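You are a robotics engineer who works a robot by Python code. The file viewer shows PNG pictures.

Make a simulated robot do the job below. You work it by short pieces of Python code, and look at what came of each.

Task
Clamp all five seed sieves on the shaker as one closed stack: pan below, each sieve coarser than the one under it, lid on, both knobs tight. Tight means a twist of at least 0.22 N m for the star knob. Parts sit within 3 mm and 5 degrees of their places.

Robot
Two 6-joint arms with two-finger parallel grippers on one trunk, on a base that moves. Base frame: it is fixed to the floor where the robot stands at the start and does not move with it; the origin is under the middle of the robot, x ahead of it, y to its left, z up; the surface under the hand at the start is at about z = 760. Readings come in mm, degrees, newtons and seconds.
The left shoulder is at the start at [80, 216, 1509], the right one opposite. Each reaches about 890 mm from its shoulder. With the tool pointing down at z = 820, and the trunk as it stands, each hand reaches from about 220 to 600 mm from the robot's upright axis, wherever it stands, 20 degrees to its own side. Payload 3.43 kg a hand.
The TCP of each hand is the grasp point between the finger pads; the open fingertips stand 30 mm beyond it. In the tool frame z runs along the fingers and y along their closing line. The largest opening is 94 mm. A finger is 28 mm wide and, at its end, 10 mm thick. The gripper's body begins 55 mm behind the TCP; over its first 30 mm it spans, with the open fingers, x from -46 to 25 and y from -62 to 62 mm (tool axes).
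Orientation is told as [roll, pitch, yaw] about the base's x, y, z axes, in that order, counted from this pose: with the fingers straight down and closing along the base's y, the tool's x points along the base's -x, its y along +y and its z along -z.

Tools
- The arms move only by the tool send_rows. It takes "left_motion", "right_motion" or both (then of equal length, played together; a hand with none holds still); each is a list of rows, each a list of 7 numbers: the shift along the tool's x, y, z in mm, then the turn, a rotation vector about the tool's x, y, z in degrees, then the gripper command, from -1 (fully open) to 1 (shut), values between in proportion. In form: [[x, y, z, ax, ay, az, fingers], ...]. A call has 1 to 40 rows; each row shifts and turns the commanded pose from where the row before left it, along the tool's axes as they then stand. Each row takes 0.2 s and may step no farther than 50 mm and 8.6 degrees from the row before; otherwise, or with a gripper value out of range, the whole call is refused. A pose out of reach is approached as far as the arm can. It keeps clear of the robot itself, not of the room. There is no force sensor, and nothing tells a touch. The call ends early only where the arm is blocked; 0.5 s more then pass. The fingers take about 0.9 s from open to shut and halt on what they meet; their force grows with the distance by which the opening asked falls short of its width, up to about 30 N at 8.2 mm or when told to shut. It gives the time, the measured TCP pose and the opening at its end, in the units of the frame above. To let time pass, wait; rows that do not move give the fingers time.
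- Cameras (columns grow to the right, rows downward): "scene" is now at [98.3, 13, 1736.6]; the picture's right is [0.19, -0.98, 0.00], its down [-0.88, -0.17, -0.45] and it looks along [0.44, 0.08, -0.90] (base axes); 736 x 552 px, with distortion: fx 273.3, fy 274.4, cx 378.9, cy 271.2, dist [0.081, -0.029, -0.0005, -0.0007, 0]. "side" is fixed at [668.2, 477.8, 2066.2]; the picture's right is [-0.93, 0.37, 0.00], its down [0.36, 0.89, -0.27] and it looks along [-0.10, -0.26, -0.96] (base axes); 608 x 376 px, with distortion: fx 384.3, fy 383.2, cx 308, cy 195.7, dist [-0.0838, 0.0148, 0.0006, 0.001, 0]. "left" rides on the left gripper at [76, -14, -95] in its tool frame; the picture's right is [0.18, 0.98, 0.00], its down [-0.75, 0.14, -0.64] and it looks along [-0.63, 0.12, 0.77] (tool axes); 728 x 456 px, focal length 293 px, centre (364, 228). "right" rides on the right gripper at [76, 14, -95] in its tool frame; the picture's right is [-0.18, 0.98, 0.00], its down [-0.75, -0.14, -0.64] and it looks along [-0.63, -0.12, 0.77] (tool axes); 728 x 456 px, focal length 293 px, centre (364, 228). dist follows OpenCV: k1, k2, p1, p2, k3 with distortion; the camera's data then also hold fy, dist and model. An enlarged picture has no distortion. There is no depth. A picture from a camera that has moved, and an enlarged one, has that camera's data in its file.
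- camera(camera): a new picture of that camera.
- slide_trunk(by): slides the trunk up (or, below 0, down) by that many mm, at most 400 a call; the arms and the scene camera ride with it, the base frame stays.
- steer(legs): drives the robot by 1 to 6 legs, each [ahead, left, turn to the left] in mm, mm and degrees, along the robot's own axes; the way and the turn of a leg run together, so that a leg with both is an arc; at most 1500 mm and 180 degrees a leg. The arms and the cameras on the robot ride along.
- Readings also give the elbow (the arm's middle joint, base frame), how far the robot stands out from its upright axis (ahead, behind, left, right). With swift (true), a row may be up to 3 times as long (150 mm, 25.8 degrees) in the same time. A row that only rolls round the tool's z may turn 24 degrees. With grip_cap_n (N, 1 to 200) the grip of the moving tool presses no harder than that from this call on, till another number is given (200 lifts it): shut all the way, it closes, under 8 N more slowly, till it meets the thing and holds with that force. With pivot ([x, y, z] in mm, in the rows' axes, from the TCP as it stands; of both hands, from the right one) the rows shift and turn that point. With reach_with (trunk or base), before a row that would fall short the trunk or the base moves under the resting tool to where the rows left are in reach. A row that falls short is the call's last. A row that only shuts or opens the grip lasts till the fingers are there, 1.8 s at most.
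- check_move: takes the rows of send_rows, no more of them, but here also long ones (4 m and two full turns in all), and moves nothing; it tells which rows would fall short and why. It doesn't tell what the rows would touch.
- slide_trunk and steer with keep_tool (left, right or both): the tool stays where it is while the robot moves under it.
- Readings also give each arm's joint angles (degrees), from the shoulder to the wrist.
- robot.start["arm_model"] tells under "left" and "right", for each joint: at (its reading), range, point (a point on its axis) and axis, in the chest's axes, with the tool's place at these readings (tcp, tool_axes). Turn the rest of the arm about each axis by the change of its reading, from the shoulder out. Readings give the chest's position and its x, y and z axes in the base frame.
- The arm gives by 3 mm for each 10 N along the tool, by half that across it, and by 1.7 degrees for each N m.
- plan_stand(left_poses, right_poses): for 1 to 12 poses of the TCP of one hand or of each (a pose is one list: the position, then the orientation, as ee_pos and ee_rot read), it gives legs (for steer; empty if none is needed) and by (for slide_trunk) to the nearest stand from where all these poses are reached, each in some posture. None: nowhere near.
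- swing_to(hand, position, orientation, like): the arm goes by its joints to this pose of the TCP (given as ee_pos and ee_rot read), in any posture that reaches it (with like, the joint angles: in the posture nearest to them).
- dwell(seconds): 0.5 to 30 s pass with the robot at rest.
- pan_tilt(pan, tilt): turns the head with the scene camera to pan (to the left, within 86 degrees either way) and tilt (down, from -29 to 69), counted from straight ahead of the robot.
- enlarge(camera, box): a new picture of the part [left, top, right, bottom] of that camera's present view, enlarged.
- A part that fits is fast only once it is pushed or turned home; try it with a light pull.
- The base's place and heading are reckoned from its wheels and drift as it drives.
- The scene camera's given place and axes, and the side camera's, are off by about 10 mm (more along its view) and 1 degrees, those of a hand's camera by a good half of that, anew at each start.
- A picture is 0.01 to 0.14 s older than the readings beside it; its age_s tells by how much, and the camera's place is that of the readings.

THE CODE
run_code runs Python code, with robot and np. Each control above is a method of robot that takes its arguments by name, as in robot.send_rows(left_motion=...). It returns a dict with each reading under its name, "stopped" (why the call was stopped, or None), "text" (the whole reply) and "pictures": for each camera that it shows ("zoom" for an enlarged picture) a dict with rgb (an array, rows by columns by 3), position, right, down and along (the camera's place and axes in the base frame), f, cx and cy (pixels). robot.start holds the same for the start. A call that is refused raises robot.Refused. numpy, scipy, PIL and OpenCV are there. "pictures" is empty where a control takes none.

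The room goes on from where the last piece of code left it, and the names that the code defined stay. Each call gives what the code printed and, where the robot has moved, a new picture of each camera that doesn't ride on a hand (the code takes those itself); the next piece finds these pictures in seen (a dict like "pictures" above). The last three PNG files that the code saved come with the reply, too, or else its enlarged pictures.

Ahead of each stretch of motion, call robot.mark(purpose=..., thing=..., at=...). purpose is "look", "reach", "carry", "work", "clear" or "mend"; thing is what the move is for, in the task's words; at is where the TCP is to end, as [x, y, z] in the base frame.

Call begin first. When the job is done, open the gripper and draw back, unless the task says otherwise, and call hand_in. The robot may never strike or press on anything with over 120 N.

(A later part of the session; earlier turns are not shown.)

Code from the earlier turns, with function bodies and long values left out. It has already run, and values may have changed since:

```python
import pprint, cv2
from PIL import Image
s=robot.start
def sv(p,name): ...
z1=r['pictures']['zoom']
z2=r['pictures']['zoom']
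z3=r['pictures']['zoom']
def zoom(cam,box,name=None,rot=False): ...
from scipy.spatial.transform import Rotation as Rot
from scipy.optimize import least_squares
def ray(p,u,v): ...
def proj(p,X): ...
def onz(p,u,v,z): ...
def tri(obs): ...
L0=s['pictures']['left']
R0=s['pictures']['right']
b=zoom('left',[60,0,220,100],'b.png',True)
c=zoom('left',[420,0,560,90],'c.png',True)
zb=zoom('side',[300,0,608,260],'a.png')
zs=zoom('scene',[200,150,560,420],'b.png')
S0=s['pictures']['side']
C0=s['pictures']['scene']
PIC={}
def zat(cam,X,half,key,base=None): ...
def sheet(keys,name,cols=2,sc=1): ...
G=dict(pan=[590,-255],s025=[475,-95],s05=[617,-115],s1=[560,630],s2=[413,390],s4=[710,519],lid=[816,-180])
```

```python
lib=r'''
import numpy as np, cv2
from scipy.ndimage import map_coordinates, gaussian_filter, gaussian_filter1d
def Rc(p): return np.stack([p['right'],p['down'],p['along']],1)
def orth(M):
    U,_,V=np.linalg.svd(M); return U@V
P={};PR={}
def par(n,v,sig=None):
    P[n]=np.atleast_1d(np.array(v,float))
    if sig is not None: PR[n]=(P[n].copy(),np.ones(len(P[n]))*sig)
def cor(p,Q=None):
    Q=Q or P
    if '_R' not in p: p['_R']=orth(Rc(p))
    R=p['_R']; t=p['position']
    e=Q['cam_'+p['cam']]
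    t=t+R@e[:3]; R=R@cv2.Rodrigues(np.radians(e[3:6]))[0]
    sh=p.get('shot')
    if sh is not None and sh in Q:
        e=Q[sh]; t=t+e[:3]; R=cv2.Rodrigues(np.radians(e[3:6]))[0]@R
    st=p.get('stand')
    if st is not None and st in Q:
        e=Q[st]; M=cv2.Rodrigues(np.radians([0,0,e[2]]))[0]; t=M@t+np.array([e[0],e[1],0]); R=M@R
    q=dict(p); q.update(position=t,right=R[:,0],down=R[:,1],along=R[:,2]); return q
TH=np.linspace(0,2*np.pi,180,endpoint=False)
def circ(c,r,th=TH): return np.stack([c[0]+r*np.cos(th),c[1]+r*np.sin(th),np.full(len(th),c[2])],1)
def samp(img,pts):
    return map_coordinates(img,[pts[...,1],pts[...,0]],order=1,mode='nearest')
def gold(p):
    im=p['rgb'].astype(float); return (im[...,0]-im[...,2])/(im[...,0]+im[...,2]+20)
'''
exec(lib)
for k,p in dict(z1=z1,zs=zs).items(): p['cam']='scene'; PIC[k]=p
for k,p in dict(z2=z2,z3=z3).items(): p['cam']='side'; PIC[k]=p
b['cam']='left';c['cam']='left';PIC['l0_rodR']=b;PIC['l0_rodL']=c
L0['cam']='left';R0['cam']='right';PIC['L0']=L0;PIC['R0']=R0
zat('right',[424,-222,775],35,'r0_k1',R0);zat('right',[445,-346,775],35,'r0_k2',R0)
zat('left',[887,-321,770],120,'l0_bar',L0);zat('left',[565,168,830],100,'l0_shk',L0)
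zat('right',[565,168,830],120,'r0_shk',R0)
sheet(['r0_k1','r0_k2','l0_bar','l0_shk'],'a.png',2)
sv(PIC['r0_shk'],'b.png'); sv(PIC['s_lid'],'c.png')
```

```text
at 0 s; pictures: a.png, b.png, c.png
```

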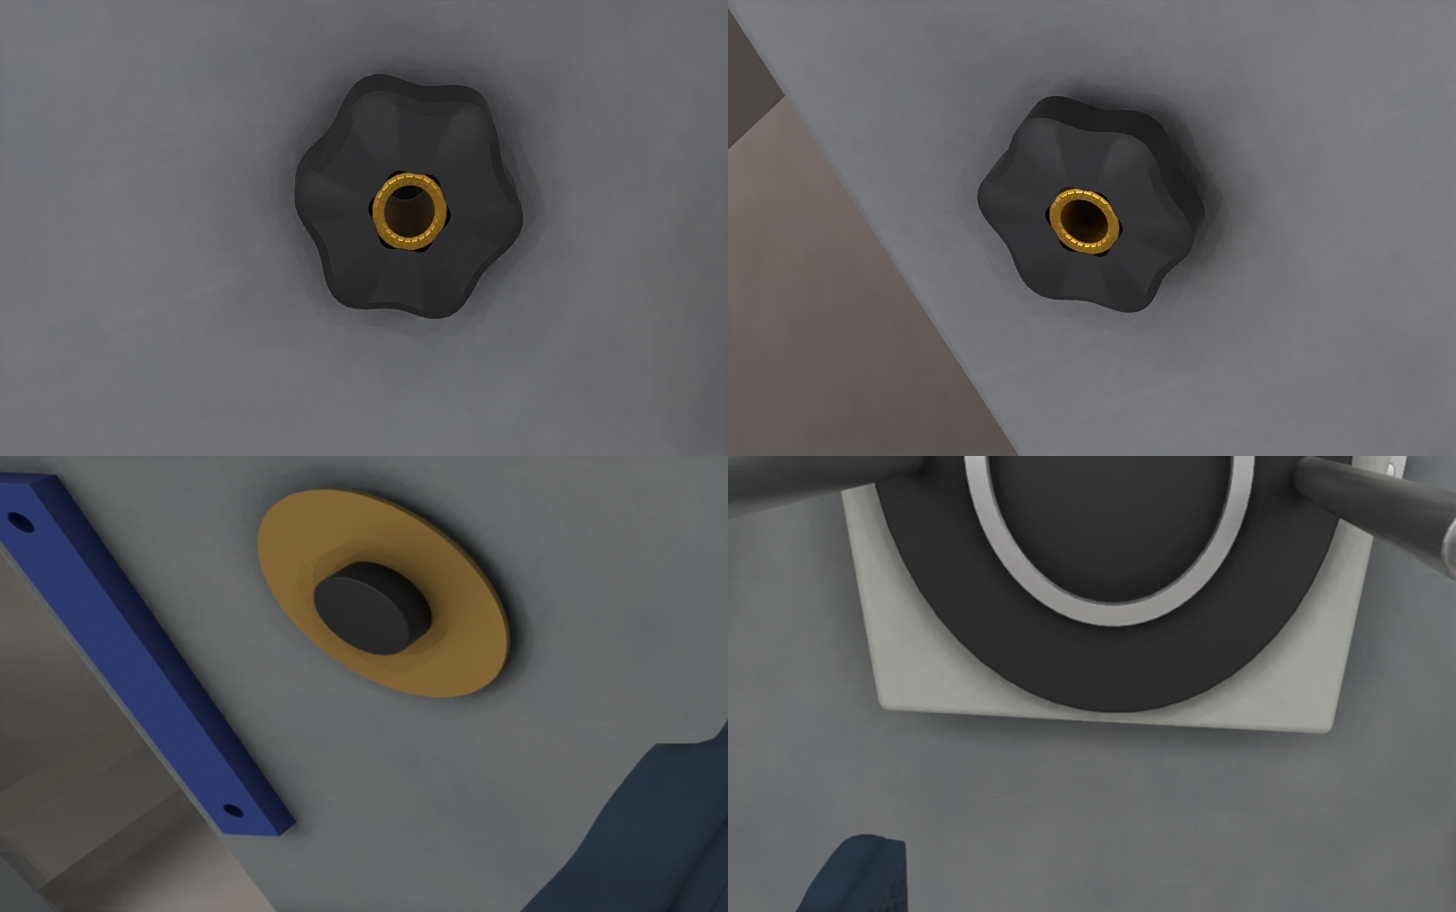

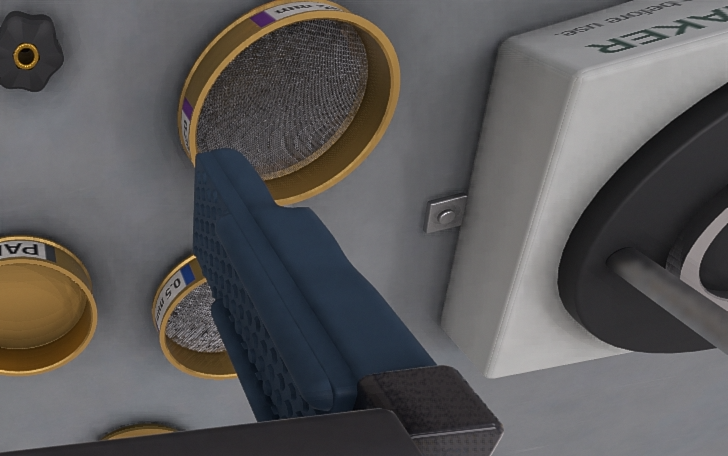

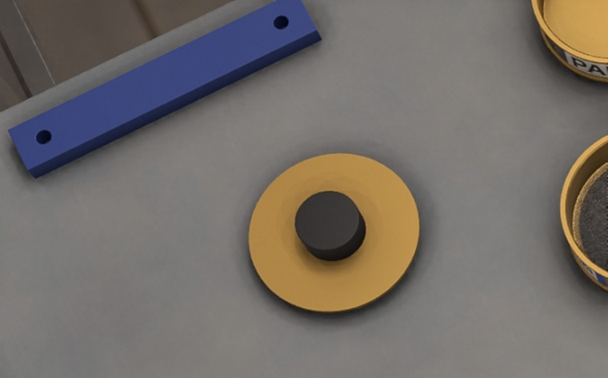

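```python
P.clear();PR.clear()
for n in ['scene','side']: par('cam_'+n,np.zeros(6),np.array([8,8,14,.8,.8,.8]))
for n in ['left','right']: par('cam_'+n,np.zeros(6),np.array([4,4,7,.5,.5,.5]))
OBS=[]  # point observations
def ob(k,n,u,v,sg=1.0): OBS.append((k,n,u,v,sg))
for k,n,u,v in [('z1','k1',533.5,492),('z1','lidtop',513,151),('z1','h1',646,188),('z1','h2',631,71),('z1','boltR',298,309.5),
 ('z2','k1',442,129),('z2','k2',397,59),('s_lid','lidtop',327,221.5),('s_lid','h1',281,22),('s_lid','h2',43.5,137),
 ('c_shk','rodR',532.5,129),('c_shk','boltR',604,396),('s_shk','rodL',361,209),('s_shk','boltL',385,373),
 ('l0_rodR','rodR',266,96),('l0_rodL','rodL',555,233),('r0_shk','boltR',447,217),('r0_k1','k1',409.5,212),('r0_k2','k2',356,221),
 ('l0_bar','h1',21,66.5),('l0_bar','h2',233,354.5),('l0_bar','lidtop',362,157)]: ob(k,n,u,v)
for n,v in dict(k1=[424,-222,780],k2=[445,-346,780],lidtop=[816,-180,785],h1=[803,-331,772],h2=[972,-310,772],boltR=[570,30,765],boltL=[540,310,765],rodR=[570,78,1055],rodL=[548,264,1055]).items(): par(n,v,100)
par('tz',760,8)
par('sv',[53,35,54,10,8],np.array([5,10,5,5,5]))  # R top, top height, R flange, flange top, flange bottom
par('panh',38,10)
par('lidg',[54,10,8],5)
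for k in G: par(k,G[k],100)
def model(n,Q):
    c=Q[n];tz=Q['tz'][0];R,h,Rf,f1,f0=Q['sv']
    if n=='lid': r,a,b_=Q['lidg']; return [((c[0],c[1],tz+a),r),((c[0],c[1],tz+b_),r)]
    if n=='pan': h=Q['panh'][0]
    return [((c[0],c[1],tz+h),R),((c[0],c[1],tz+f1),Rf),((c[0],c[1],tz+f0),Rf)]
def goldsil(k,n,seed=None,nd=48):
    p=PIC[k];g=gaussian_filter(gold(p),0.7)
    m=(g>0.2).astype(np.uint8)
    N,lab,st,cen=cv2.connectedComponentsWithStats(m)
    c=proj(cor(p),model(n,P)[0][0])[0] if seed is None else np.array(seed)
    best=min([i for i in range(1,N) if st[i,4]>800],key=lambda i:np.hypot(st[i,0]+st[i,2]/2-c[0],st[i,1]+st[i,3]/2-c[1]))
    ys,xs=np.nonzero(lab==best);pts=np.stack([xs,ys],1).astype(float)
    im=p['rgb'].astype(float);H,W=g.shape;out=[]
    for a in np.linspace(0,2*np.pi,nd,endpoint=False):
        d=np.array([np.cos(a),np.sin(a)]);pr=pts@d;e=pts[pr>pr.max()-0.7].mean(0)
        if min(e[0],e[1],W-1-e[0],H-1-e[1])<8: continue
        t=np.array([-d[1],d[0]]);ss=np.arange(-4,4.01,.25)
        ok=True
        for o in (-10,0,10):
            q=e+d*6+t*o; col=[samp(im[...,i],q[None])[0] for i in range(3)]
            if col[2]-col[0]>15: ok=False
        if not ok: continue
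        prof=samp(gaussian_filter(im[...,0]-im[...,2],0.7),e+ss[:,None]*d)
        gr=-np.gradient(prof);w=np.clip(gr-0.5*gr.max(),0,None)
        out.append((d[0],d[1],e@d+(w@ss)/w.sum()))
    return np.array(out)
SIL={}
for k in list(PIC):
    n=k.split('_')[-1]
    if n in G and k!='l0_s05': SIL[k,n]=goldsil(k,n)
EDG={}   # (pic, circle fn name) -> points
CIR={}
EXTRA=[]
TH2=np.linspace(0,2*np.pi,120,endpoint=False)
def resid(Q,rep=False):
    out=[];C={}
    def cp(k):
        if k not in C: C[k]=cor(PIC[k],Q)
        return C[k]
    for k,n,u,v,sg in OBS:
        X=Q[n] if isinstance(n,str) else n(Q)
        r=(proj(cp(k),X)[0]-(u,v))/sg;out.append(r)
        if rep: print(k,n,r)
    for (k,n),S in SIL.items():
        pts=proj(cp(k),np.vstack([circ(c,r,TH2) for c,r in model(n,Q)]))
        r=((pts@S[:,:2].T).max(0)-S[:,2])/1.2;out.append(r)
        if rep: print(k,len(r),'med %.2f mad %.2f'%(np.median(r),np.median(abs(r))))
    for (k,n),E in EDG.items():
        c,rad=CIR[n](Q);q=cp(k)
        d=((E[:,0]-q['cx'])/q['f'])[:,None]*q['right']+((E[:,1]-q['cy'])/q['f'])[:,None]*q['down']+q['along']
        t=(c[2]-q['position'][2])/d[:,2];X=q['position']+d*t[:,None]
        r=(np.hypot(X[:,0]-c[0],X[:,1]-c[1])-rad)/np.maximum(t/q['f']*1.5,0.25);out.append(r)
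        if rep: print(k,n,len(r),'med %.2f mad %.2f'%(np.median(r),np.median(abs(r))))
    for f in EXTRA: out.append(np.atleast_1d(f(Q)))
    return np.concatenate(out)
def solve(free=None,rep=True):
    ks=[k for k in P if free is None or k in free];ix=np.cumsum([0]+[len(P[k]) for k in ks])
    def un(x):
        Q=dict(P);Q.update({k:x[ix[i]:ix[i+1]] for i,k in enumerate(ks)});return Q
    def F(x):
        Q=un(x);r=resid(Q);r=np.sign(r)*np.sqrt(np.log1p(r*r/2)*2)
        return np.concatenate([r]+[(Q[k]-PR[k][0])/PR[k][1] for k in ks if k in PR])
    x0=np.concatenate([P[k] for k in ks])
    def J(x):
        f=F(x);return np.stack([(F(x+1e-3*e)-f)/1e-3 for e in np.eye(len(x))],1)
    so=least_squares(F,x0,jac=J,max_nfev=40,x_scale='jac',ftol=1e-5)
    P.update(un(so.x));sd=np.sqrt(np.diag(np.linalg.pinv(so.jac.T@so.jac)))
    if rep:
        for i,k in enumerate(ks): print(k,np.array2string(P[k],precision=2),'+-',np.array2string(sd[ix[i]:ix[i+1]],precision=2))
    print('cost',so.cost,len(so.fun))
EXTRA[:]=[lambda Q:(Q['rodR'][2]-Q['rodL'][2])/.1,lambda Q:(Q['k1'][2]-Q['k2'][2])/.1,lambda Q:(Q['h1'][2]-Q['h2'][2])/.1,lambda Q:(Q['boltL'][2]-Q['boltR'][2])/.1,
 lambda Q:(Q['lidtop'][:2]-Q['lid'])/.1,lambda Q:((Q['rodR']+Q['rodL']-Q['boltL']-Q['boltR'])[:2])/.3,
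 lambda Q:(np.linalg.norm(Q['rodR']-Q['rodL'])-np.linalg.norm(Q['h1']-Q['h2']))/.2]
import time;t=time.time()
keep=SIL;SIL={};solve(rep=False);SIL=keep
solve();solve();resid(P,True);print(time.time()-t)
```

```text
cost 6.56035233459514 128
cam_scene [ 4.13 -4.9  -5.25 -0.03 -1.44 -0.23] +- [3.16 3.01 6.1  0.1  0.13 0.23]
cam_side [-1.91  3.2  -6.88  0.55  0.18  0.11] +- [4.04 3.76 8.12 0.08 0.12 0.25]
cam_left [ 0.53 -2.5   9.33  0.14 -0.45  0.13] +- [2.83 2.77 3.88 0.07 0.17 0.2 ]
cam_right [ 0.48  0.77 -7.07 -0.17  0.12  0.28] +- [3.18 2.81 3.98 0.12 0.21 0.21]
k1 [ 419.17 -211.67  783.91] +- [3.45 3.15 4.87]
k2 [ 439.02 -342.87  783.91] +- [3.72 3.91 4.87]
lidtop [ 805.72 -162.67  788.03] +- [4.46 3.41 4.63]
h1 [ 792.76 -311.53  776.07] +- [4.63 4.06 4.67]
h2 [ 955.93 -290.5   776.06] +- [5.45 4.31 4.67]
boltR [574.44  43.22 768.3 ] +- [3.44 2.7  4.84]
boltL [540.85 305.3  768.3 ] +- [3.51 3.38 4.85]
rodR [ 568.19   92.65 1066.55] +- [3.34 2.7  3.54]
rodL [ 547.21  255.87 1066.54] +- [3.39 3.13 3.54]
tz [762.25] +- [4.86]
sv [53.12 35.56 52.93 10.    8.07] +- [0.4  2.58 0.4  5.   2.6 ]
panh [35.46] +- [2.58]
lidg [52.97 10.87  8.42] +- [0.41 2.6  2.6 ]
pan [ 587.29 -243.45] +- [3.71 3.38]
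s025 [472.86 -78.34] +- [3.27 2.73]
s05 [619.27 -95.82] +- [3.61 2.89]
s1 [556.39 624.29] +- [4.16 5.21]
s2 [407.75 384.85] +- [3.49 3.73]
s4 [706.35 512.75] +- [4.33 4.64]
lid [ 805.73 -162.67] +- [4.46 3.41]
cost 116.93638352409346 941
cam_scene [ 4.13 -4.9  -5.25 -0.03 -1.44 -0.23] +- [3.16 3.01 6.1  0.1  0.13 0.23]
cam_side [-1.91  3.21 -6.88  0.55  0.18  0.11] +- [4.04 3.76 8.12 0.08 0.12 0.25]
cam_left [ 0.53 -2.5   9.33  0.14 -0.45  0.13] +- [2.83 2.77 3.88 0.07 0.17 0.2 ]
cam_right [ 0.48  0.77 -7.07 -0.17  0.12  0.28] +- [3.18 2.81 3.98 0.12 0.21 0.21]
k1 [ 419.17 -211.67  783.91] +- [3.45 3.15 4.87]
k2 [ 439.02 -342.87  783.91] +- [3.72 3.91 4.87]
lidtop [ 805.72 -162.67  788.01] +- [4.46 3.41 4.63]
h1 [ 792.76 -311.53  776.07] +- [4.63 4.06 4.67]
h2 [ 955.93 -290.5   776.07] +- [5.45 4.31 4.67]
boltR [574.44  43.22 768.3 ] +- [3.44 2.7  4.84]
boltL [540.85 305.3  768.3 ] +- [3.51 3.38 4.85]
rodR [ 568.19   92.65 1066.55] +- [3.34 2.7  3.54]
rodL [ 547.21  255.87 1066.55] +- [3.39 3.13 3.54]
tz [762.25] +- [4.86]
sv [53.12 35.56 52.93 10.    8.07] +- [0.4  2.58 0.4  5.   2.6 ]
panh [35.46] +- [2.58]
lidg [52.97 10.87  8.42] +- [0.41 2.6  2.6 ]
pan [ 587.29 -243.45] +- [3.71 3.38]
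s025 [472.85 -78.34] +- [3.27 2.73]
s05 [619.27 -95.82] +- [3.61 2.89]
s1 [556.39 624.29] +- [4.16 5.21]
s2 [407.75 384.85] +- [3.49 3.73]
s4 [706.35 512.75] +- [4.33 4.64]
lid [ 805.73 -162.67] +- [4.46 3.41]
cost 116.93607617888318 941
z1 k1 [-0. -1.]
z1 lidtop [1.4 0.2]
z1 h1 [-0.1 -0.1]
z1 h2 [-0.2 -0.5]
z1 boltR [-0.3 -0.9]
z2 k1 [ 0.  -0.4]
z2 k2 [-0.4  0.2]
s_lid lidtop [ 0.4 -0.3]
s_lid h1 [-0.1  0.2]
s_lid h2 [-0.5 -0.2]
c_shk rodR [ 0.1 -1.2]
c_shk boltR [-0.  -0.8]
s_shk rodL [ 0.2 -1. ]
s_shk boltL [-0.9  0.4]
l0_rodR rodR [ 0.1 -0.2]
l0_rodL rodL [-0. -0.]
r0_shk boltR [-0.3 -0.3]
r0_k1 k1 [-0.  -0.1]
r0_k2 k2 [-0.  -0.1]
l0_bar h1 [-0.1 -0.6]
l0_bar h2 [0.2 0. ]
l0_bar lidtop [3.3 1.4]
r0_pan 48 med 0.01 mad 0.09
s_pan 48 med -0.21 mad 0.22
s_s025 29 med -0.01 mad 0.04
s_s05 48 med -0.06 mad 0.24
s_s1 48 med 0.27 mad 0.32
s_s2 48 med -0.06 mad 0.11
s_s4 48 med -0.13 mad 0.14
s_lid 48 med 0.05 mad 0.14
c_pan 40 med 0.15 mad 0.19
c_s025 48 med -0.08 mad 0.09
c_s05 48 med 0.01 mad 0.08
c_s1 48 med 0.02 mad 0.10
c_s4 32 med 0.04 mad 0.08
c_lid 48 med 0.21 mad 0.21
r0_s025 39 med 0.06 mad 0.09
r0_s05 22 med 0.08 mad 0.11
l0_s1 27 med 0.08 mad 0.35
l0_s4 48 med -0.07 mad 0.14
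l0_lid 48 med -0.10 mad 0.34
14.699153184890747
at 0 s; pictures: none, as the robot has not moved
```

```python
def zb_(cam,box,key):
    p=zoom(cam,box);p['cam']=cam;PIC[key]=p;return p
zb_('left',[185,135,315,217],'l0_fa');zb_('left',[430,180,560,262],'l0_fb')
zb_('right',[195,170,325,252],'r0_fa');zb_('right',[420,135,550,217],'r0_fb')
sheet(['l0_fa','l0_fb','r0_fa','r0_fb'],'a.png',2)
def Rtool(rot): return Rot.from_euler('xyz',rot,degrees=True).as_matrix()@np.diag([-1.,1,-1])
zat('side',[402,-225,1000],60,'s_rh',S0);zat('scene',[402,-225,1000],60,'c_rh',C0);zat('scene',[612,199,1110],60,'c_lh',C0)
ims=[]
for k,h in [('s_rh','right'),('c_rh','right'),('c_lh','left'),('s_shk','left')]:
    im=PIC[k]['rgb'].copy();T=np.array(s[h+'_ee_pos']);R=Rtool(s[h+'_ee_rot'])
    for sy in(-1,1):
        pts=np.array([[x,sy*y,30] for x,y in[(-14,47),(14,47),(14,57),(-14,57)]])@R.T+T
        cv2.polylines(im,[np.int32(proj(cor(PIC[k]),pts)*16)],True,(255,0,0),1,cv2.LINE_AA,4)
    ims.append(im)
sheet(ims,'b.png',2)
```

```text
at 0 s; pictures: a.png, b.png
```

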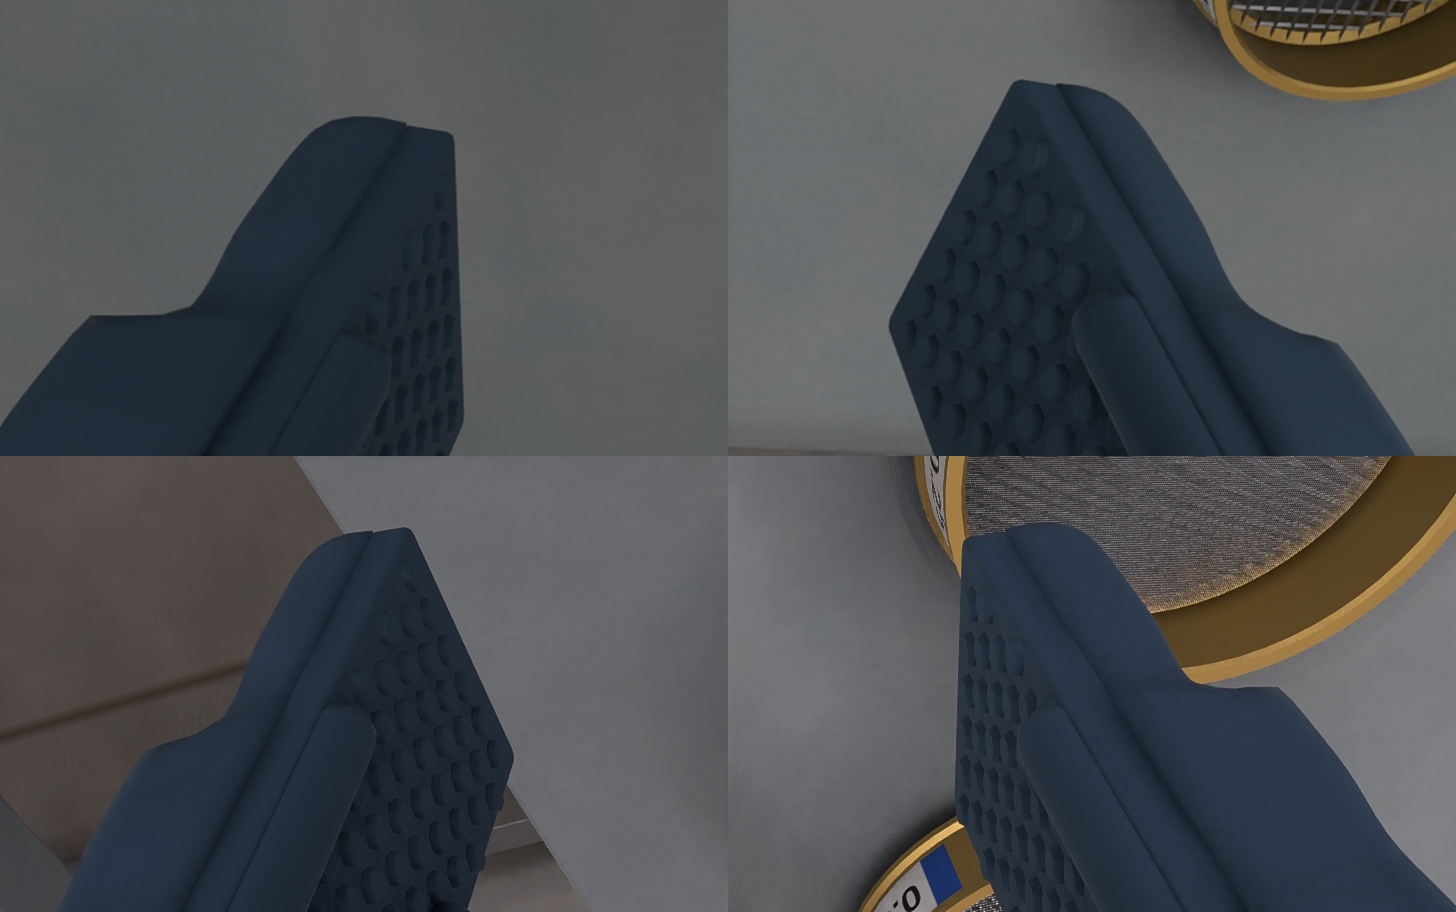

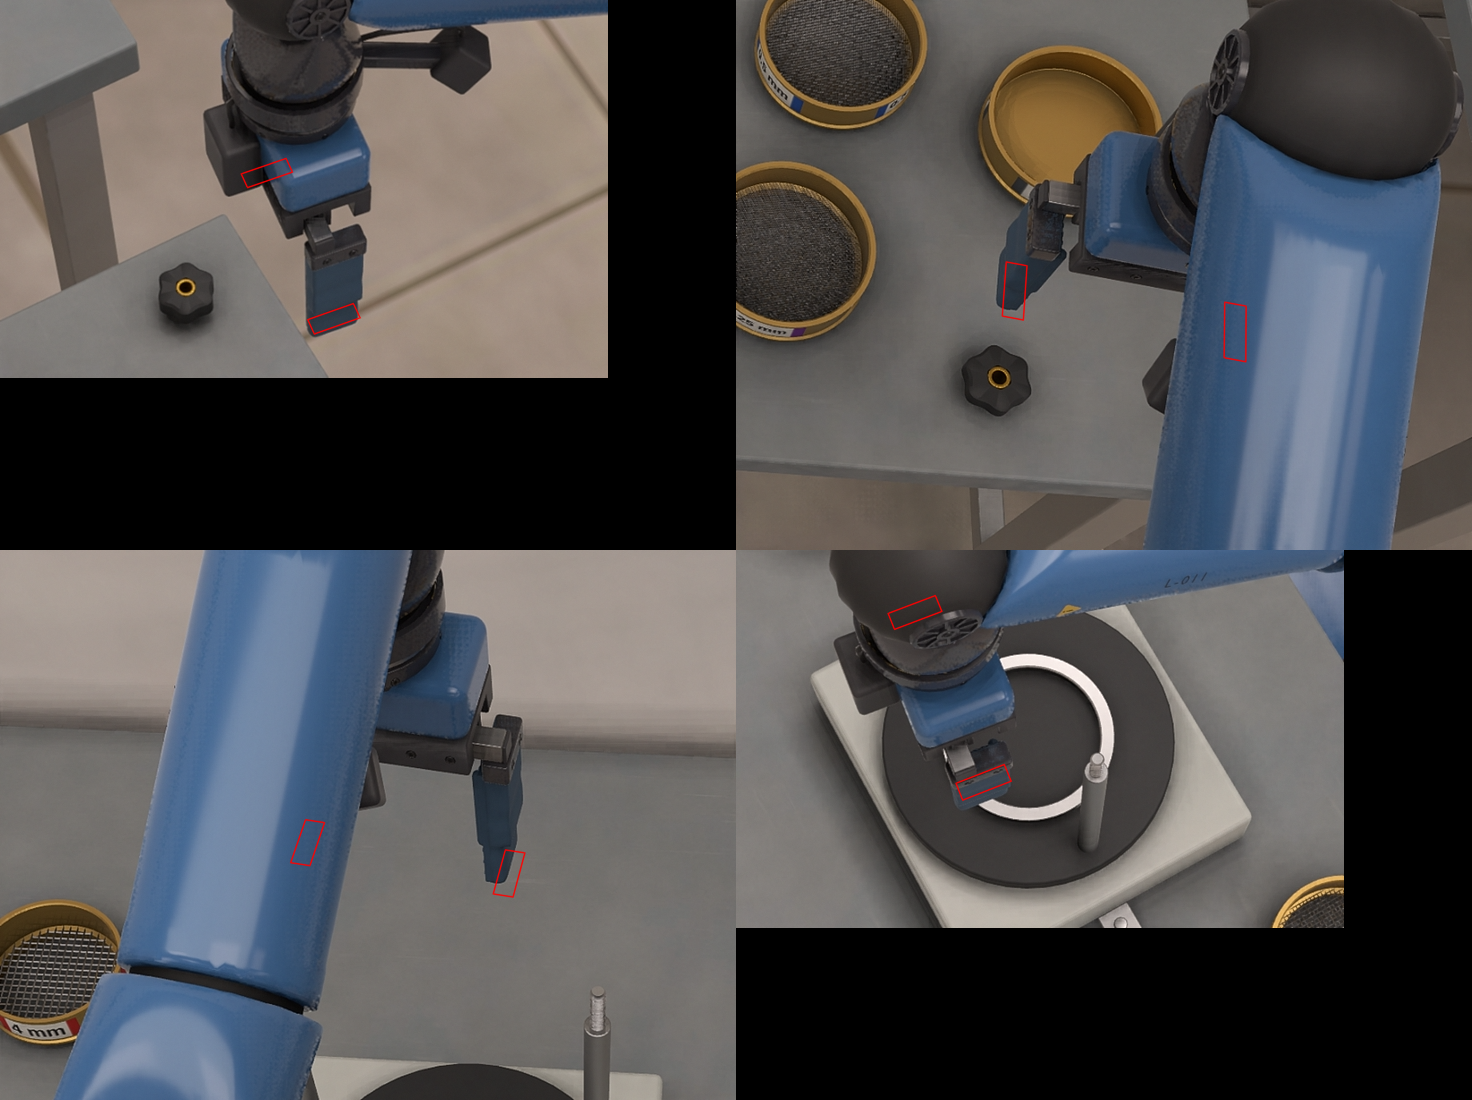

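```python
def mount(h):
    sg=1 if h=='right' else -1;a=np.radians(10.55)*sg;t=np.radians(40)
    Rz=Rot.from_euler('z',a).as_matrix()
    right=Rz@[0,1,0];along=Rz@[-np.sin(t),0,np.cos(t)];down=np.cross(along,right)
    return np.stack([right,down,along],1),np.array([76,14.1*sg,-95])
def toolof(p):
    Rm,tm=mount(p['cam']);R=orth(Rc(p))@Rm.T;return R,p['position']-R@tm
def eul(R): return Rot.from_matrix(R@np.diag([-1.,1,-1])).as_euler('xyz',degrees=True)
for p in (L0,R0): R,T=toolof(p);print(T,np.array2string(eul(R),precision=2))
def intool(k,key=None):
    "copy of a hand picture with its nominal pose in the tool frame"
    p={a:v for a,v in PIC[k].items() if a not in('_R','shot','stand')};Rm,tm=mount(p['cam'])
    p.update(position=tm,right=Rm[:,0],down=Rm[:,1],along=Rm[:,2]);PIC[key or 't_'+k]=p;return p
par('fg',[13,47,30],np.array([1,.3,.3]))
def fc(sx,sy): return lambda Q:Q['fg']*[sx,sy,1]
for k,sy,a_,b_ in [('l0_fa',-1,(453.5,132),(464.5,421)),('l0_fb',1,(289,79),(160,324)),('r0_fa',-1,(410,71),(514.5,302)),('r0_fb',1,(236,81),(228,362))]:
    intool(k);ob('t_'+k,fc(1,sy),*a_,2.);ob('t_'+k,fc(-1,sy),*b_,3.)
for k in PIC:
    if k[:3] in('l0_','r0_'): PIC[k]['shot']='sh_'+k[:2]
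SHOT=np.array([.6,.6,.6,.08,.08,.08])
par('sh_l0',np.zeros(6),SHOT);par('sh_r0',np.zeros(6),SHOT)
ob('c_lh',lambda Q:np.array([611.9,199.5,1121.3])+[-Q['fg'][0],-47,-30],485.5,331,2.5)
ob('c_rh',lambda Q:np.array([402.2,-225,999.9])+[-Q['fg'][0],47,-30],285,309,2.5)
def ctr(Q): return (Q['rodR'][:2]+Q['rodL'][:2])/2
par('ring',[835,60,50],np.array([30,10,10]))
CIR['ro']=lambda Q:(np.r_[ctr(Q),Q['ring'][0]],Q['ring'][1]);CIR['ri']=lambda Q:(np.r_[ctr(Q),Q['ring'][0]],Q['ring'][2])
def edges(k,n,sign,win=10,img=None,thr=6,N=72,arc=None,sm=0.8):
    "sign +1: brighter outside"
    p=PIC[k];q=cor(p);c,r=CIR[n](P);th=np.linspace(0,2*np.pi,N,endpoint=False) if arc is None else np.radians(np.linspace(*arc,N))
    a=proj(q,circ(c,r,th));t=proj(q,circ(c,r,th+.01))-a;nr=np.stack([t[:,1],-t[:,0]],1);nr/=np.linalg.norm(nr,axis=1)[:,None]
    nr*=np.sign(((proj(q,circ(c,r+1,th))-a)*nr).sum(1))[:,None]
    g=gaussian_filter(p['rgb'].astype(float).mean(2) if img is None else img,sm);H,W=g.shape
    ss=np.arange(-win,win+.01,.25);out=[]
    for e,d in zip(a,nr):
        if min(e[0],e[1],W-1-e[0],H-1-e[1])<win: continue
        gr=np.gradient(samp(g,e+ss[:,None]*d))*4;gr=abs(gr) if sign==0 else gr*sign;i=gr.argmax()
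        if gr[i]<thr or i<3 or i>len(ss)-4: continue
        w=np.clip(gr-.5*gr[i],0,None)*(abs(ss-ss[i])<2.5);out.append(e+d*(w@ss)/w.sum())
    return np.array(out)
def overlay(k,circs=(),pts=(),col=(255,0,0)):
    im=PIC[k]['rgb'].copy();q=cor(PIC[k])
    for c,r in circs: cv2.polylines(im,[np.int32(proj(q,circ(c,r))*16)],True,col,1,cv2.LINE_AA,4)
    for X in pts:
        u,v=proj(q,X)[0];cv2.drawMarker(im,(int(round(u)),int(round(v))),(0,255,0),cv2.MARKER_CROSS,9,1)
    for (kk,n),E in EDG.items():
        if kk==k:
            for e in E: cv2.circle(im,(int(round(e[0])),int(round(e[1]))),1,(0,255,255),-1)
    return im
EDG['c_shk','ro']=np.array([[303,328],[491,330],[398,247],[398,413.]]);EDG['c_shk','ri']=np.array([[319,328],[476,330],[398,262],[398,400.]])
solve(rep=False)
for k in ['c_shk','s_shk','l0_shk']:
    EDG[k,'ro']=edges(k,'ro',-1,thr=20);EDG[k,'ri']=edges(k,'ri',1,thr=20)
solve();resid(P,True)
sheet([overlay(k,[CIR['ro'](P),CIR['ri'](P)]) for k in ['c_shk','s_shk','l0_shk','r0_shk']],'a.png')
```

```text
[ 611.6  199.8 1121.1] [-0.1  -0.02  0.06]
[ 402.7 -223.9  999.5] [-0.06  0.09  0.04]
cost 124.83943970983327 987
cam_scene [ 7.89 -0.25  2.28 -0.02 -1.49 -0.33] +- [1.13 1.38 1.56 0.07 0.06 0.08]
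cam_side [0.32 1.33 5.34 0.61 0.13 0.01] +- [1.99 1.87 2.18 0.07 0.08 0.09]
cam_left [-2.84 -9.24 11.28  0.11 -0.39  0.01] +- [0.25 0.3  0.88 0.08 0.09 0.08]
cam_right [-1.71 -2.4  -3.24 -0.13  0.18  0.19] +- [0.44 0.44 0.97 0.14 0.15 0.1 ]
k1 [ 417.83 -213.63  780.71] +- [0.9  0.67 2.12]
k2 [ 437.82 -344.05  780.71] +- [1.05 1.22 2.12]
lidtop [ 802.08 -164.19  784.58] +- [1.17 0.79 1.65]
h1 [ 789.44 -312.27  772.75] +- [1.31 1.23 1.58]
h2 [ 951.76 -291.12  772.74] +- [1.59 1.28 1.58]
boltR [571.53  40.07 765.24] +- [1.   0.66 1.89]
boltL [537.57 300.91 765.24] +- [1.01 0.89 1.89]
rodR [ 565.17   89.32 1061.39] +- [0.75 0.54 1.04]
rodL [ 544.01  251.69 1061.39] +- [0.77 0.69 1.05]
tz [759.29] +- [2.82]
sv [52.81 35.16 52.63 10.    7.82] +- [0.13 2.55 0.13 5.   2.55]
panh [35.07] +- [2.56]
lidg [52.69 10.5   8.09] +- [0.15 2.56 2.56]
pan [ 585.03 -244.9 ] +- [0.9  0.76]
s025 [470.94 -80.93] +- [0.71 0.53]
s05 [616.55 -98.04] +- [0.87 0.58]
s1 [552.71 617.84] +- [1.1  1.37]
s2 [405.42 379.59] +- [0.85 0.92]
s4 [701.98 507.28] +- [1.13 1.18]
lid [ 802.09 -164.18] +- [1.17 0.78]
fg [13.52 47.08 29.95] +- [0.14 0.29 0.3 ]
sh_l0 [ 0.07  0.2  -0.06  0.02 -0.01 -0.03] +- [0.53 0.54 0.48 0.08 0.08 0.07]
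sh_r0 [-0.22  0.01  0.04  0.   -0.    0.01] +- [0.54 0.55 0.5  0.08 0.08 0.07]
ring [841.54  57.98  49.13] +- [1.27 0.15 0.13]
cost 157.70906158390179 1288
z1 k1 [ 0. -1.]
z1 lidtop [1.3 0.3]
z1 h1 [-0.  0.]
z1 h2 [-0.1 -0.5]
z1 boltR [-0.3 -0.8]
z2 k1 [ 0.  -0.5]
z2 k2 [-0.4  0.2]
s_lid lidtop [ 0.4 -0.3]
s_lid h1 [0.  0.3]
s_lid h2 [-0.6 -0.3]
c_shk rodR [-0.2 -0.6]
c_shk boltR [-0.  -0.6]
s_shk rodL [ 0.5 -1.5]
s_shk boltL [-0.5  0.4]
l0_rodR rodR [ 0.1 -0.1]
l0_rodL rodL [-0.  0.]
r0_shk boltR [-0.2 -0.4]
r0_k1 k1 [-0.  -0.1]
r0_k2 k2 [-0.  -0.1]
l0_bar h1 [-0.2 -0.6]
l0_bar h2 [0.3 0. ]
l0_bar lidtop [3.4 1.5]
t_l0_fa <function fc.<locals>.<lambda> at 0x7f76c6743740> [0.  0.2]
t_l0_fa <function fc.<locals>.<lambda> at 0x7f76c67437e0> [-0.2  0.4]
t_l0_fb <function fc.<locals>.<lambda> at 0x7f76c6743880> [-0.1 -0.8]
t_l0_fb <function fc.<locals>.<lambda> at 0x7f76c6743920> [0.1 0. ]
t_r0_fa <function fc.<locals>.<lambda> at 0x7f76c67439c0> [-0.2 -0. ]
t_r0_fa <function fc.<locals>.<lambda> at 0x7f76c6743a60> [ 0.3 -0.3]
t_r0_fb <function fc.<locals>.<lambda> at 0x7f76c6743b00> [0.  0.5]
t_r0_fb <function fc.<locals>.<lambda> at 0x7f76c6743ba0> [-0.1 -4.2]
c_lh <function <lambda> at 0x7f76c6743c40> [-0.3 -0.3]
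c_rh <function <lambda> at 0x7f76c6743ce0> [-0.3  1.2]
r0_pan 48 med 0.02 mad 0.09
s_pan 48 med -0.25 mad 0.26
s_s025 29 med -0.01 mad 0.05
s_s05 48 med -0.01 mad 0.24
s_s1 48 med 0.32 mad 0.37
s_s2 48 med -0.04 mad 0.10
s_s4 48 med -0.09 mad 0.14
s_lid 48 med 0.05 mad 0.13
c_pan 40 med 0.14 mad 0.20
c_s025 48 med -0.10 mad 0.11
c_s05 48 med -0.01 mad 0.07
c_s1 48 med -0.01 mad 0.09
c_s4 32 med 0.08 mad 0.09
c_lid 48 med 0.16 mad 0.16
r0_s025 39 med 0.04 mad 0.09
r0_s05 22 med 0.08 mad 0.13
l0_s1 27 med 0.11 mad 0.38
l0_s4 48 med -0.09 mad 0.15
l0_lid 48 med -0.06 mad 0.32
c_shk ro 72 med -0.06 mad 0.24
c_shk ri 72 med -0.10 mad 0.28
s_shk ro 49 med 0.01 mad 0.10
s_shk ri 45 med 0.24 mad 0.28
l0_shk ro 36 med 0.08 mad 0.13
l0_shk ri 35 med 0.36 mad 0.63
at 0 s; pictures: a.png
```

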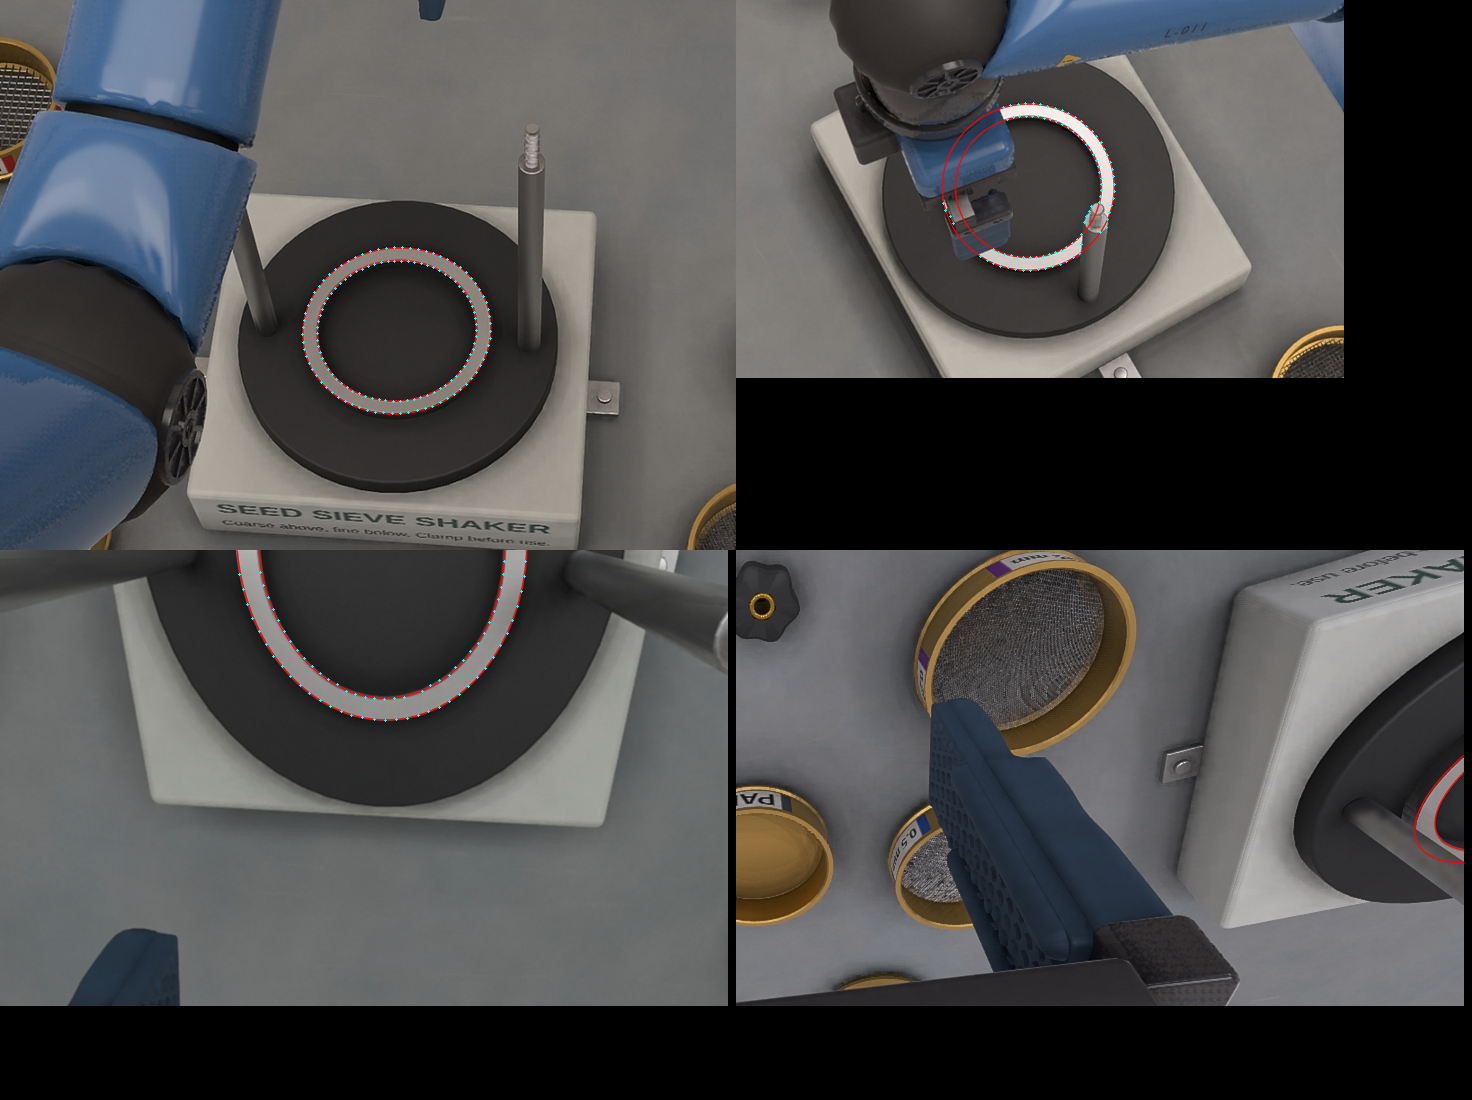

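```python
def rz(k,u,v,c,r):
    "heights at which the pixel's ray meets the upright cylinder (c,r)"
    q=cor(PIC[k]);d=ray(q,u,v);o=q['position'][:2]-c[:2]
    a=d[:2]@d[:2];b_=2*o@d[:2];cc=o@o-r*r;D=b_*b_-4*a*cc
    if D<0: return ('miss',q['position'][2]+d[2]*(-b_/(2*a)))
    return [round(float(q['position'][2]+d[2]*(-b_+sg*np.sqrt(D))/(2*a)),1) for sg in(-1,1)]
def rad(k,u,v,c,z): return np.linalg.norm(onz(cor(PIC[k]),u,v,z)[:2]-c[:2])
zt=P['tz'][0]+P['sv'][1]
print('top',zt,'rim radii',[round(rad('r0_pan',u,v,P['pan'],zt),1) for u,v in[(362,364),(362,357.5),(362,353),(362,104),(362,96),(198,230),(185,230)]])
print('pan floor',rz('r0_pan',362,301,P['pan'],49.3))
print('s025 floor',rz('r0_s025',500,273,P['s025'],49.3))
q=cor(PIC['l0_rodL'])
ims=[overlay('l0_rodL',[(P['rodL'],3),(P['rodL']-[0,0,1],4)]+[(np.r_[P['rodL'][:2],z],8) for z in(1035,1040,1030)]),
overlay('l0_rodR',[(P['rodR'],3),(P['rodR']-[0,0,1],4)]+[(np.r_[P['rodR'][:2],z],8) for z in(1035,1040,1030)]),
overlay('r0_s025',[(np.r_[P['s025'],zt],49.3),(np.r_[P['s025'],zt-25],49.3)]),
overlay('l0_s4',[(np.r_[P['s4'],zt],49.3),(np.r_[P['s4'],zt-25],49.3)])]
sheet(ims,'a.png')
q=cor(PIC['t_l0_fb'])
for uv in[(372,290),(344,325),(410,298)]:
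    d=ray(q,*uv);print('rib',q['position']+d*(13.5-q['position'][0])/d[0])
def reach(sh,X):
    r=np.hypot(X[0]-sh[0],X[1]-sh[1]);dz=sh[2]-X[2]-205;D=np.hypot(r,dz);l1,l2=364.2,319.7
    if D>l1+l2: return 'far %.0f'%(D-l1-l2)
    fl=180-np.degrees(np.arccos((l1*l1+l2*l2-D*D)/(2*l1*l2)));a=np.degrees(np.arctan2(r,dz)-np.arccos((l1*l1+D*D-l2*l2)/(2*l1*D)))
    return 'r %.0f D %.0f j2 %.0f j4 %.0f j6 %.1f'%(r,D,a-5.85,fl+12.45,a+fl+6.6)
cx_,cy_=150,-75
for n,h,X,dr in [('pan',-1,[535,-250,806],85),('pan up',-1,[535,-250,900],85),('025',-1,[421,-87,806],85),('025up',-1,[421,-87,930],85),('seat',-1,[505,164,881],85),('front',-1,[420,150,960],85),
 ('s1',1,[525,576,806],85),('s1 place',1,[505,164,985],0),('front',1,[430,160,985],0),('s4 place',1,[505,164,1040],0),('front',1,[430,160,1040],0),('s4',1,[662,476,806],115),('s2',1,[375,340,806],0),
 ('lid',-1,[802,-164,800],200),('lid pl',-1,[555,170,1060],0),('bar',-1,[870,-302,792],320),('bar pl',-1,[555,170,1105],0),('rodR',-1,[565,89,1100],0),('rodL',-1,[544,252,1100],0),('k1',-1,[418,-214,793],0),('k2',-1,[438,-344,793],0)]:
    print(n,reach([cx_+80,cy_+215.6*h,1508.5-dr],X))
```

```text
top 794.452264118839 rim radii [np.float64(52.7), np.float64(49.7), np.float64(47.7), np.float64(49.8), np.float64(52.4), np.float64(48.9), np.float64(52.7)]
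pan floor [871.4, 768.8]
s025 floor [900.7, 772.3]
rib [13.5 44.5  3.3]
rib [13.5 41.  -1. ]
rib [13.5 47.1  3. ]
pan r 308 D 515 j2 -7 j4 95 j6 87.9
pan up r 308 D 443 j2 -7 j4 112 j6 104.8
025 r 279 D 498 j2 -12 j4 99 j6 87.6
025up r 279 D 401 j2 -11 j4 121 j6 110.0
seat r 531 D 629 j2 30 j4 59 j6 88.8
front r 480 D 545 j2 21 j4 87 j6 108.4
s1 r 526 D 668 j2 35 j4 37 j6 71.6
s1 place r 276 D 421 j2 -12 j4 117 j6 104.4
front r 201 D 377 j2 -25 j4 126 j6 101.3
s4 place r 276 D 382 j2 -10 j4 125 j6 114.8
front r 201 D 331 j2 -23 j4 135 j6 111.9
s4 r 547 D 667 j2 37 j4 38 j6 75.1
s2 r 247 D 555 j2 -13 j4 84 j6 71.5
lid r 586 D 660 j2 42 j4 43 j6 85.5
lid pl r 564 D 614 j2 36 j4 65 j6 101.2
bar r 640 D 668 j2 56 j4 37 j6 93.1
bar pl r 564 D 598 j2 38 j4 71 j6 108.4
rodR r 506 D 546 j2 28 j4 87 j6 114.7
rodL r 627 D 659 j2 52 j4 43 j6 95.2
k1 r 203 D 549 j2 -18 j4 86 j6 67.7
k2 r 215 D 554 j2 -16 j4 84 j6 68.1
at 0 s; pictures: a.png
```

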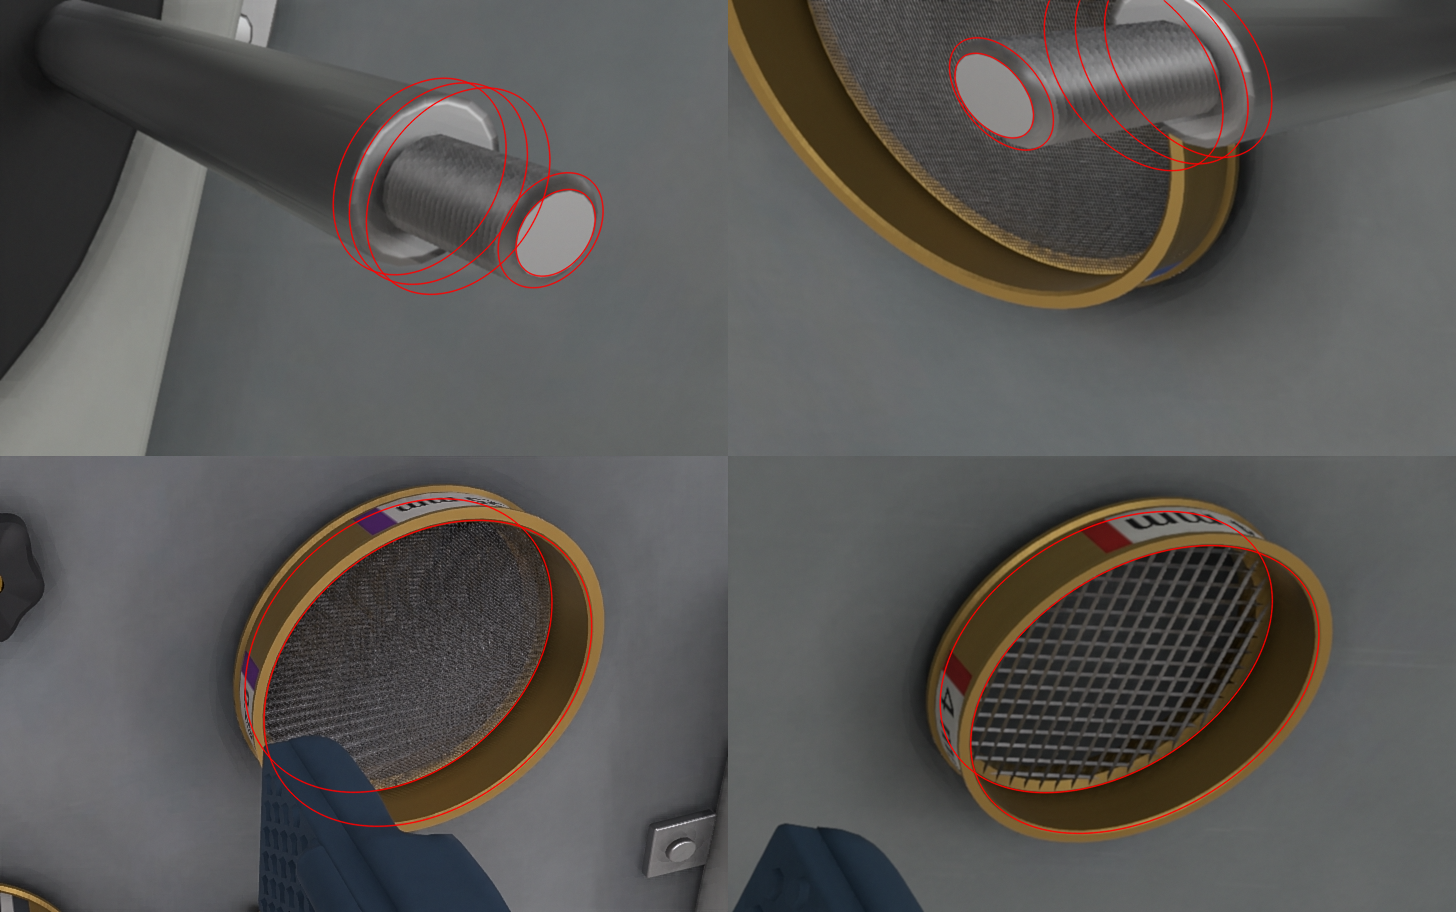

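```python
PIC['t_r0_fb']; OBS[:]=[o for o in OBS if not (o[0]=='t_r0_fb' and o[3]==362) and not(o[0]=='l0_bar' and o[1]=='lidtop')]
def brief(r):
    for k in ['stopped','time_s','left_ee_pos','left_ee_rot','left_width','right_ee_pos','right_ee_rot','right_width','left_joint angles','right_joint angles','chest position','robot x, y, heading','trunk travel left (down, up)']:
        if k in r: print(k,r[k],end='; ')
    print()
def fk(h,r):
    m=s['arm_model'][h];q=np.array(r[h+'_joint angles'])-m['at'];R=np.eye(3);t=np.zeros(3)
    for a,pt,d in zip(m['axis'],m['point'],q):
        a=np.array(a,float)
        if not a.any(): continue
        M=Rot.from_rotvec(a/np.linalg.norm(a)*np.radians(d)).as_matrix();pt=np.array(pt)
        t=t+R@(pt-M@pt);R=R@M
    C=np.array(r['chest axes']).T
    return C@R@np.array(m['tool_axes']).T,C@(R@m['tcp']+t)+r['chest position']
robot.mark(purpose='reach',thing='pan',at=[550,-300,1000])
r=robot.steer(legs=[[149,-75,0]]);print(r['text']);last=r
for h in('left','right'):
    p=robot.camera(camera=h)['pictures'][h];p['cam']=h;PIC[h[0].upper()+'1']=p
    R,T=toolof(p);print(h,T,np.array2string(eul(R),precision=2),'fk',fk(h,r)[1],np.array2string(eul(fk(h,r)[0]),precision=2))
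sv(PIC['L1'],'a.png');sv(PIC['R1'],'b.png')
```

```text
time_s: 2.2
left_ee_pos: [759.0, 122.9, 1122.0]
left_ee_rot: [-0.1, -0.1, -0.1]
left_width: 93.9
left_joint angles: [-1.7, 33.0, 0.0, 82.2, 0.0, -115.2, 1.7]
left_elbow: [457.9, 132.0, 1225.5]
right_ee_pos: [549.2, -301.9, 1000.5]
right_ee_rot: [-0.1, 0.0, -0.1]
right_width: 94.0
right_joint angles: [1.7, -4.6, 0.0, 112.1, 0.0, -107.5, -1.7]
right_elbow: [238.1, -292.0, 1142.8]
trunk travel left (down, up): [-840.0, 0.0]
robot x, y, heading: [148.9, -75.1, -0.1]
stands out: [656.0, 389.0, 373.0, 373.0]
chest position: [148.1, -74.2, 1509.0]
chest axes: [[1.0, -0.0015, 0.0011], [0.0015, 1.0, -0.0008], [-0.0011, 0.0008, 1.0]]
head pan, tilt: [10.9, 63.6]
left [ 759.   123.3 1121.3] [-0.06 -0.15 -0.04] fk [ 759.8  124.4 1122.8] [-0.05 -0.07 -0.09]
right [ 550.1 -301.2 1000. ] [-0.04 -0.06 -0.04] fk [ 549.8 -300.4 1000.8] [-0.04 -0.08 -0.09]
at 2 s; pictures: scene, side, a.png, b.png
```

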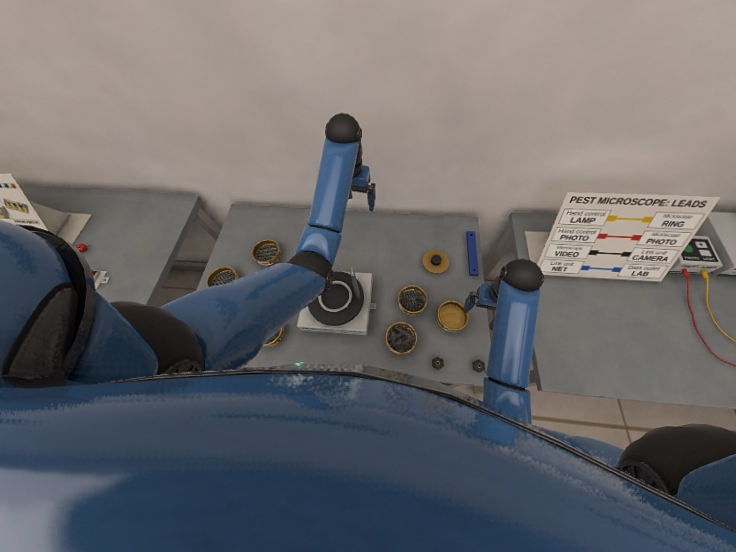

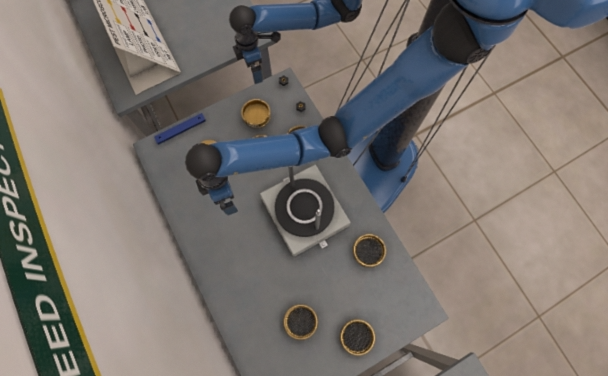

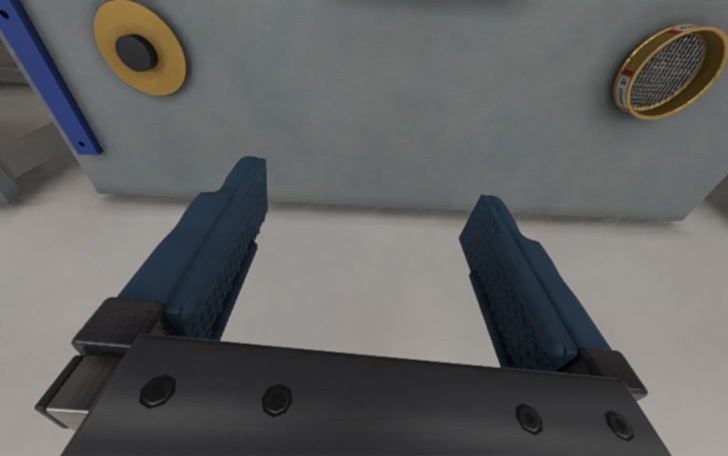

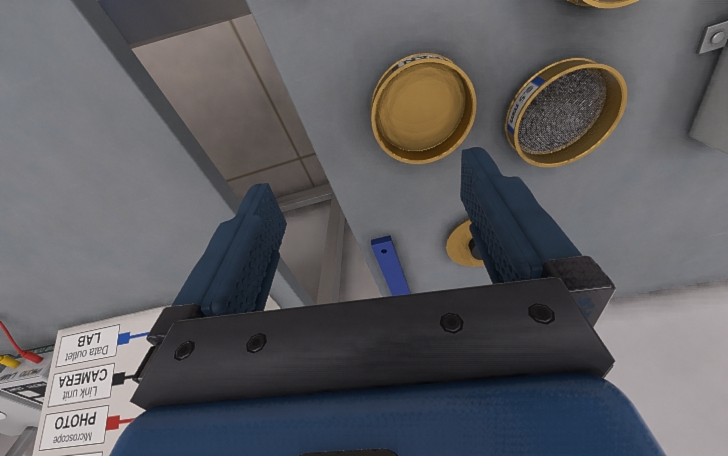

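```python
for k,p in PIC.items():
    if not k.startswith('t_') and k not in('L1','R1'): p['stand']='st0'
par('st0',np.zeros(3),np.array([4,4,.4]))
for p in PIC.values():
    if p['cam']=='scene': p['shot']='sh_c0'
par('sh_c0',np.zeros(6),SHOT)
def look(cam,tag,items):
    "zooms of known things; items: name -> (xyz, half size)"
    p0=robot.camera(camera=cam)['pictures'][cam];p0['cam']=cam
    extra={'stand':'st0'} if cam=='side' else {'shot':'sh_'+tag}
    if cam!='side' and 'sh_'+tag not in P: par('sh_'+tag,np.zeros(6),SHOT)
    p0.update(extra);PIC[tag]=p0;q=cor(p0)
    for n,(X,half) in items.items():
        zat(cam,X,half,tag+'_'+n,q).update(extra)
    return [tag+'_'+n for n in items]
def sv3(n,z=782): return np.r_[P[n][:2],z]
ks=look('right','r1',dict(pan=(sv3('pan'),62),s05=(sv3('s05'),62),h1=(P['h1'],20),boltR=(P['boltR'],20)))
ks+=look('left','l1',dict(lid=(sv3('lid',772),62),s4=(sv3('s4'),62)))
sheet(ks,'a.png',2,0.8)
ks=look('scene','c1',dict(pan=(sv3('pan'),62),s025=(sv3('s025'),62),s05=(sv3('s05'),62),s4=(sv3('s4'),62),s2=(sv3('s2'),62),lid=(sv3('lid'),62)))
sheet(ks,'b.png',3,.7)
ks=look('side','s1',dict(shk=([555,170,900],120)));sv(PIC[ks[0]],'c.png')
for k in ['r1_pan','r1_s05','l1_lid','l1_s4','c1_pan','c1_s025','c1_s05','c1_s4','c1_lid']: SIL[k,k.split('_')[1]]=goldsil(k,k.split('_')[1])
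```

```text
at 2 s; pictures: a.png, b.png, c.png
```

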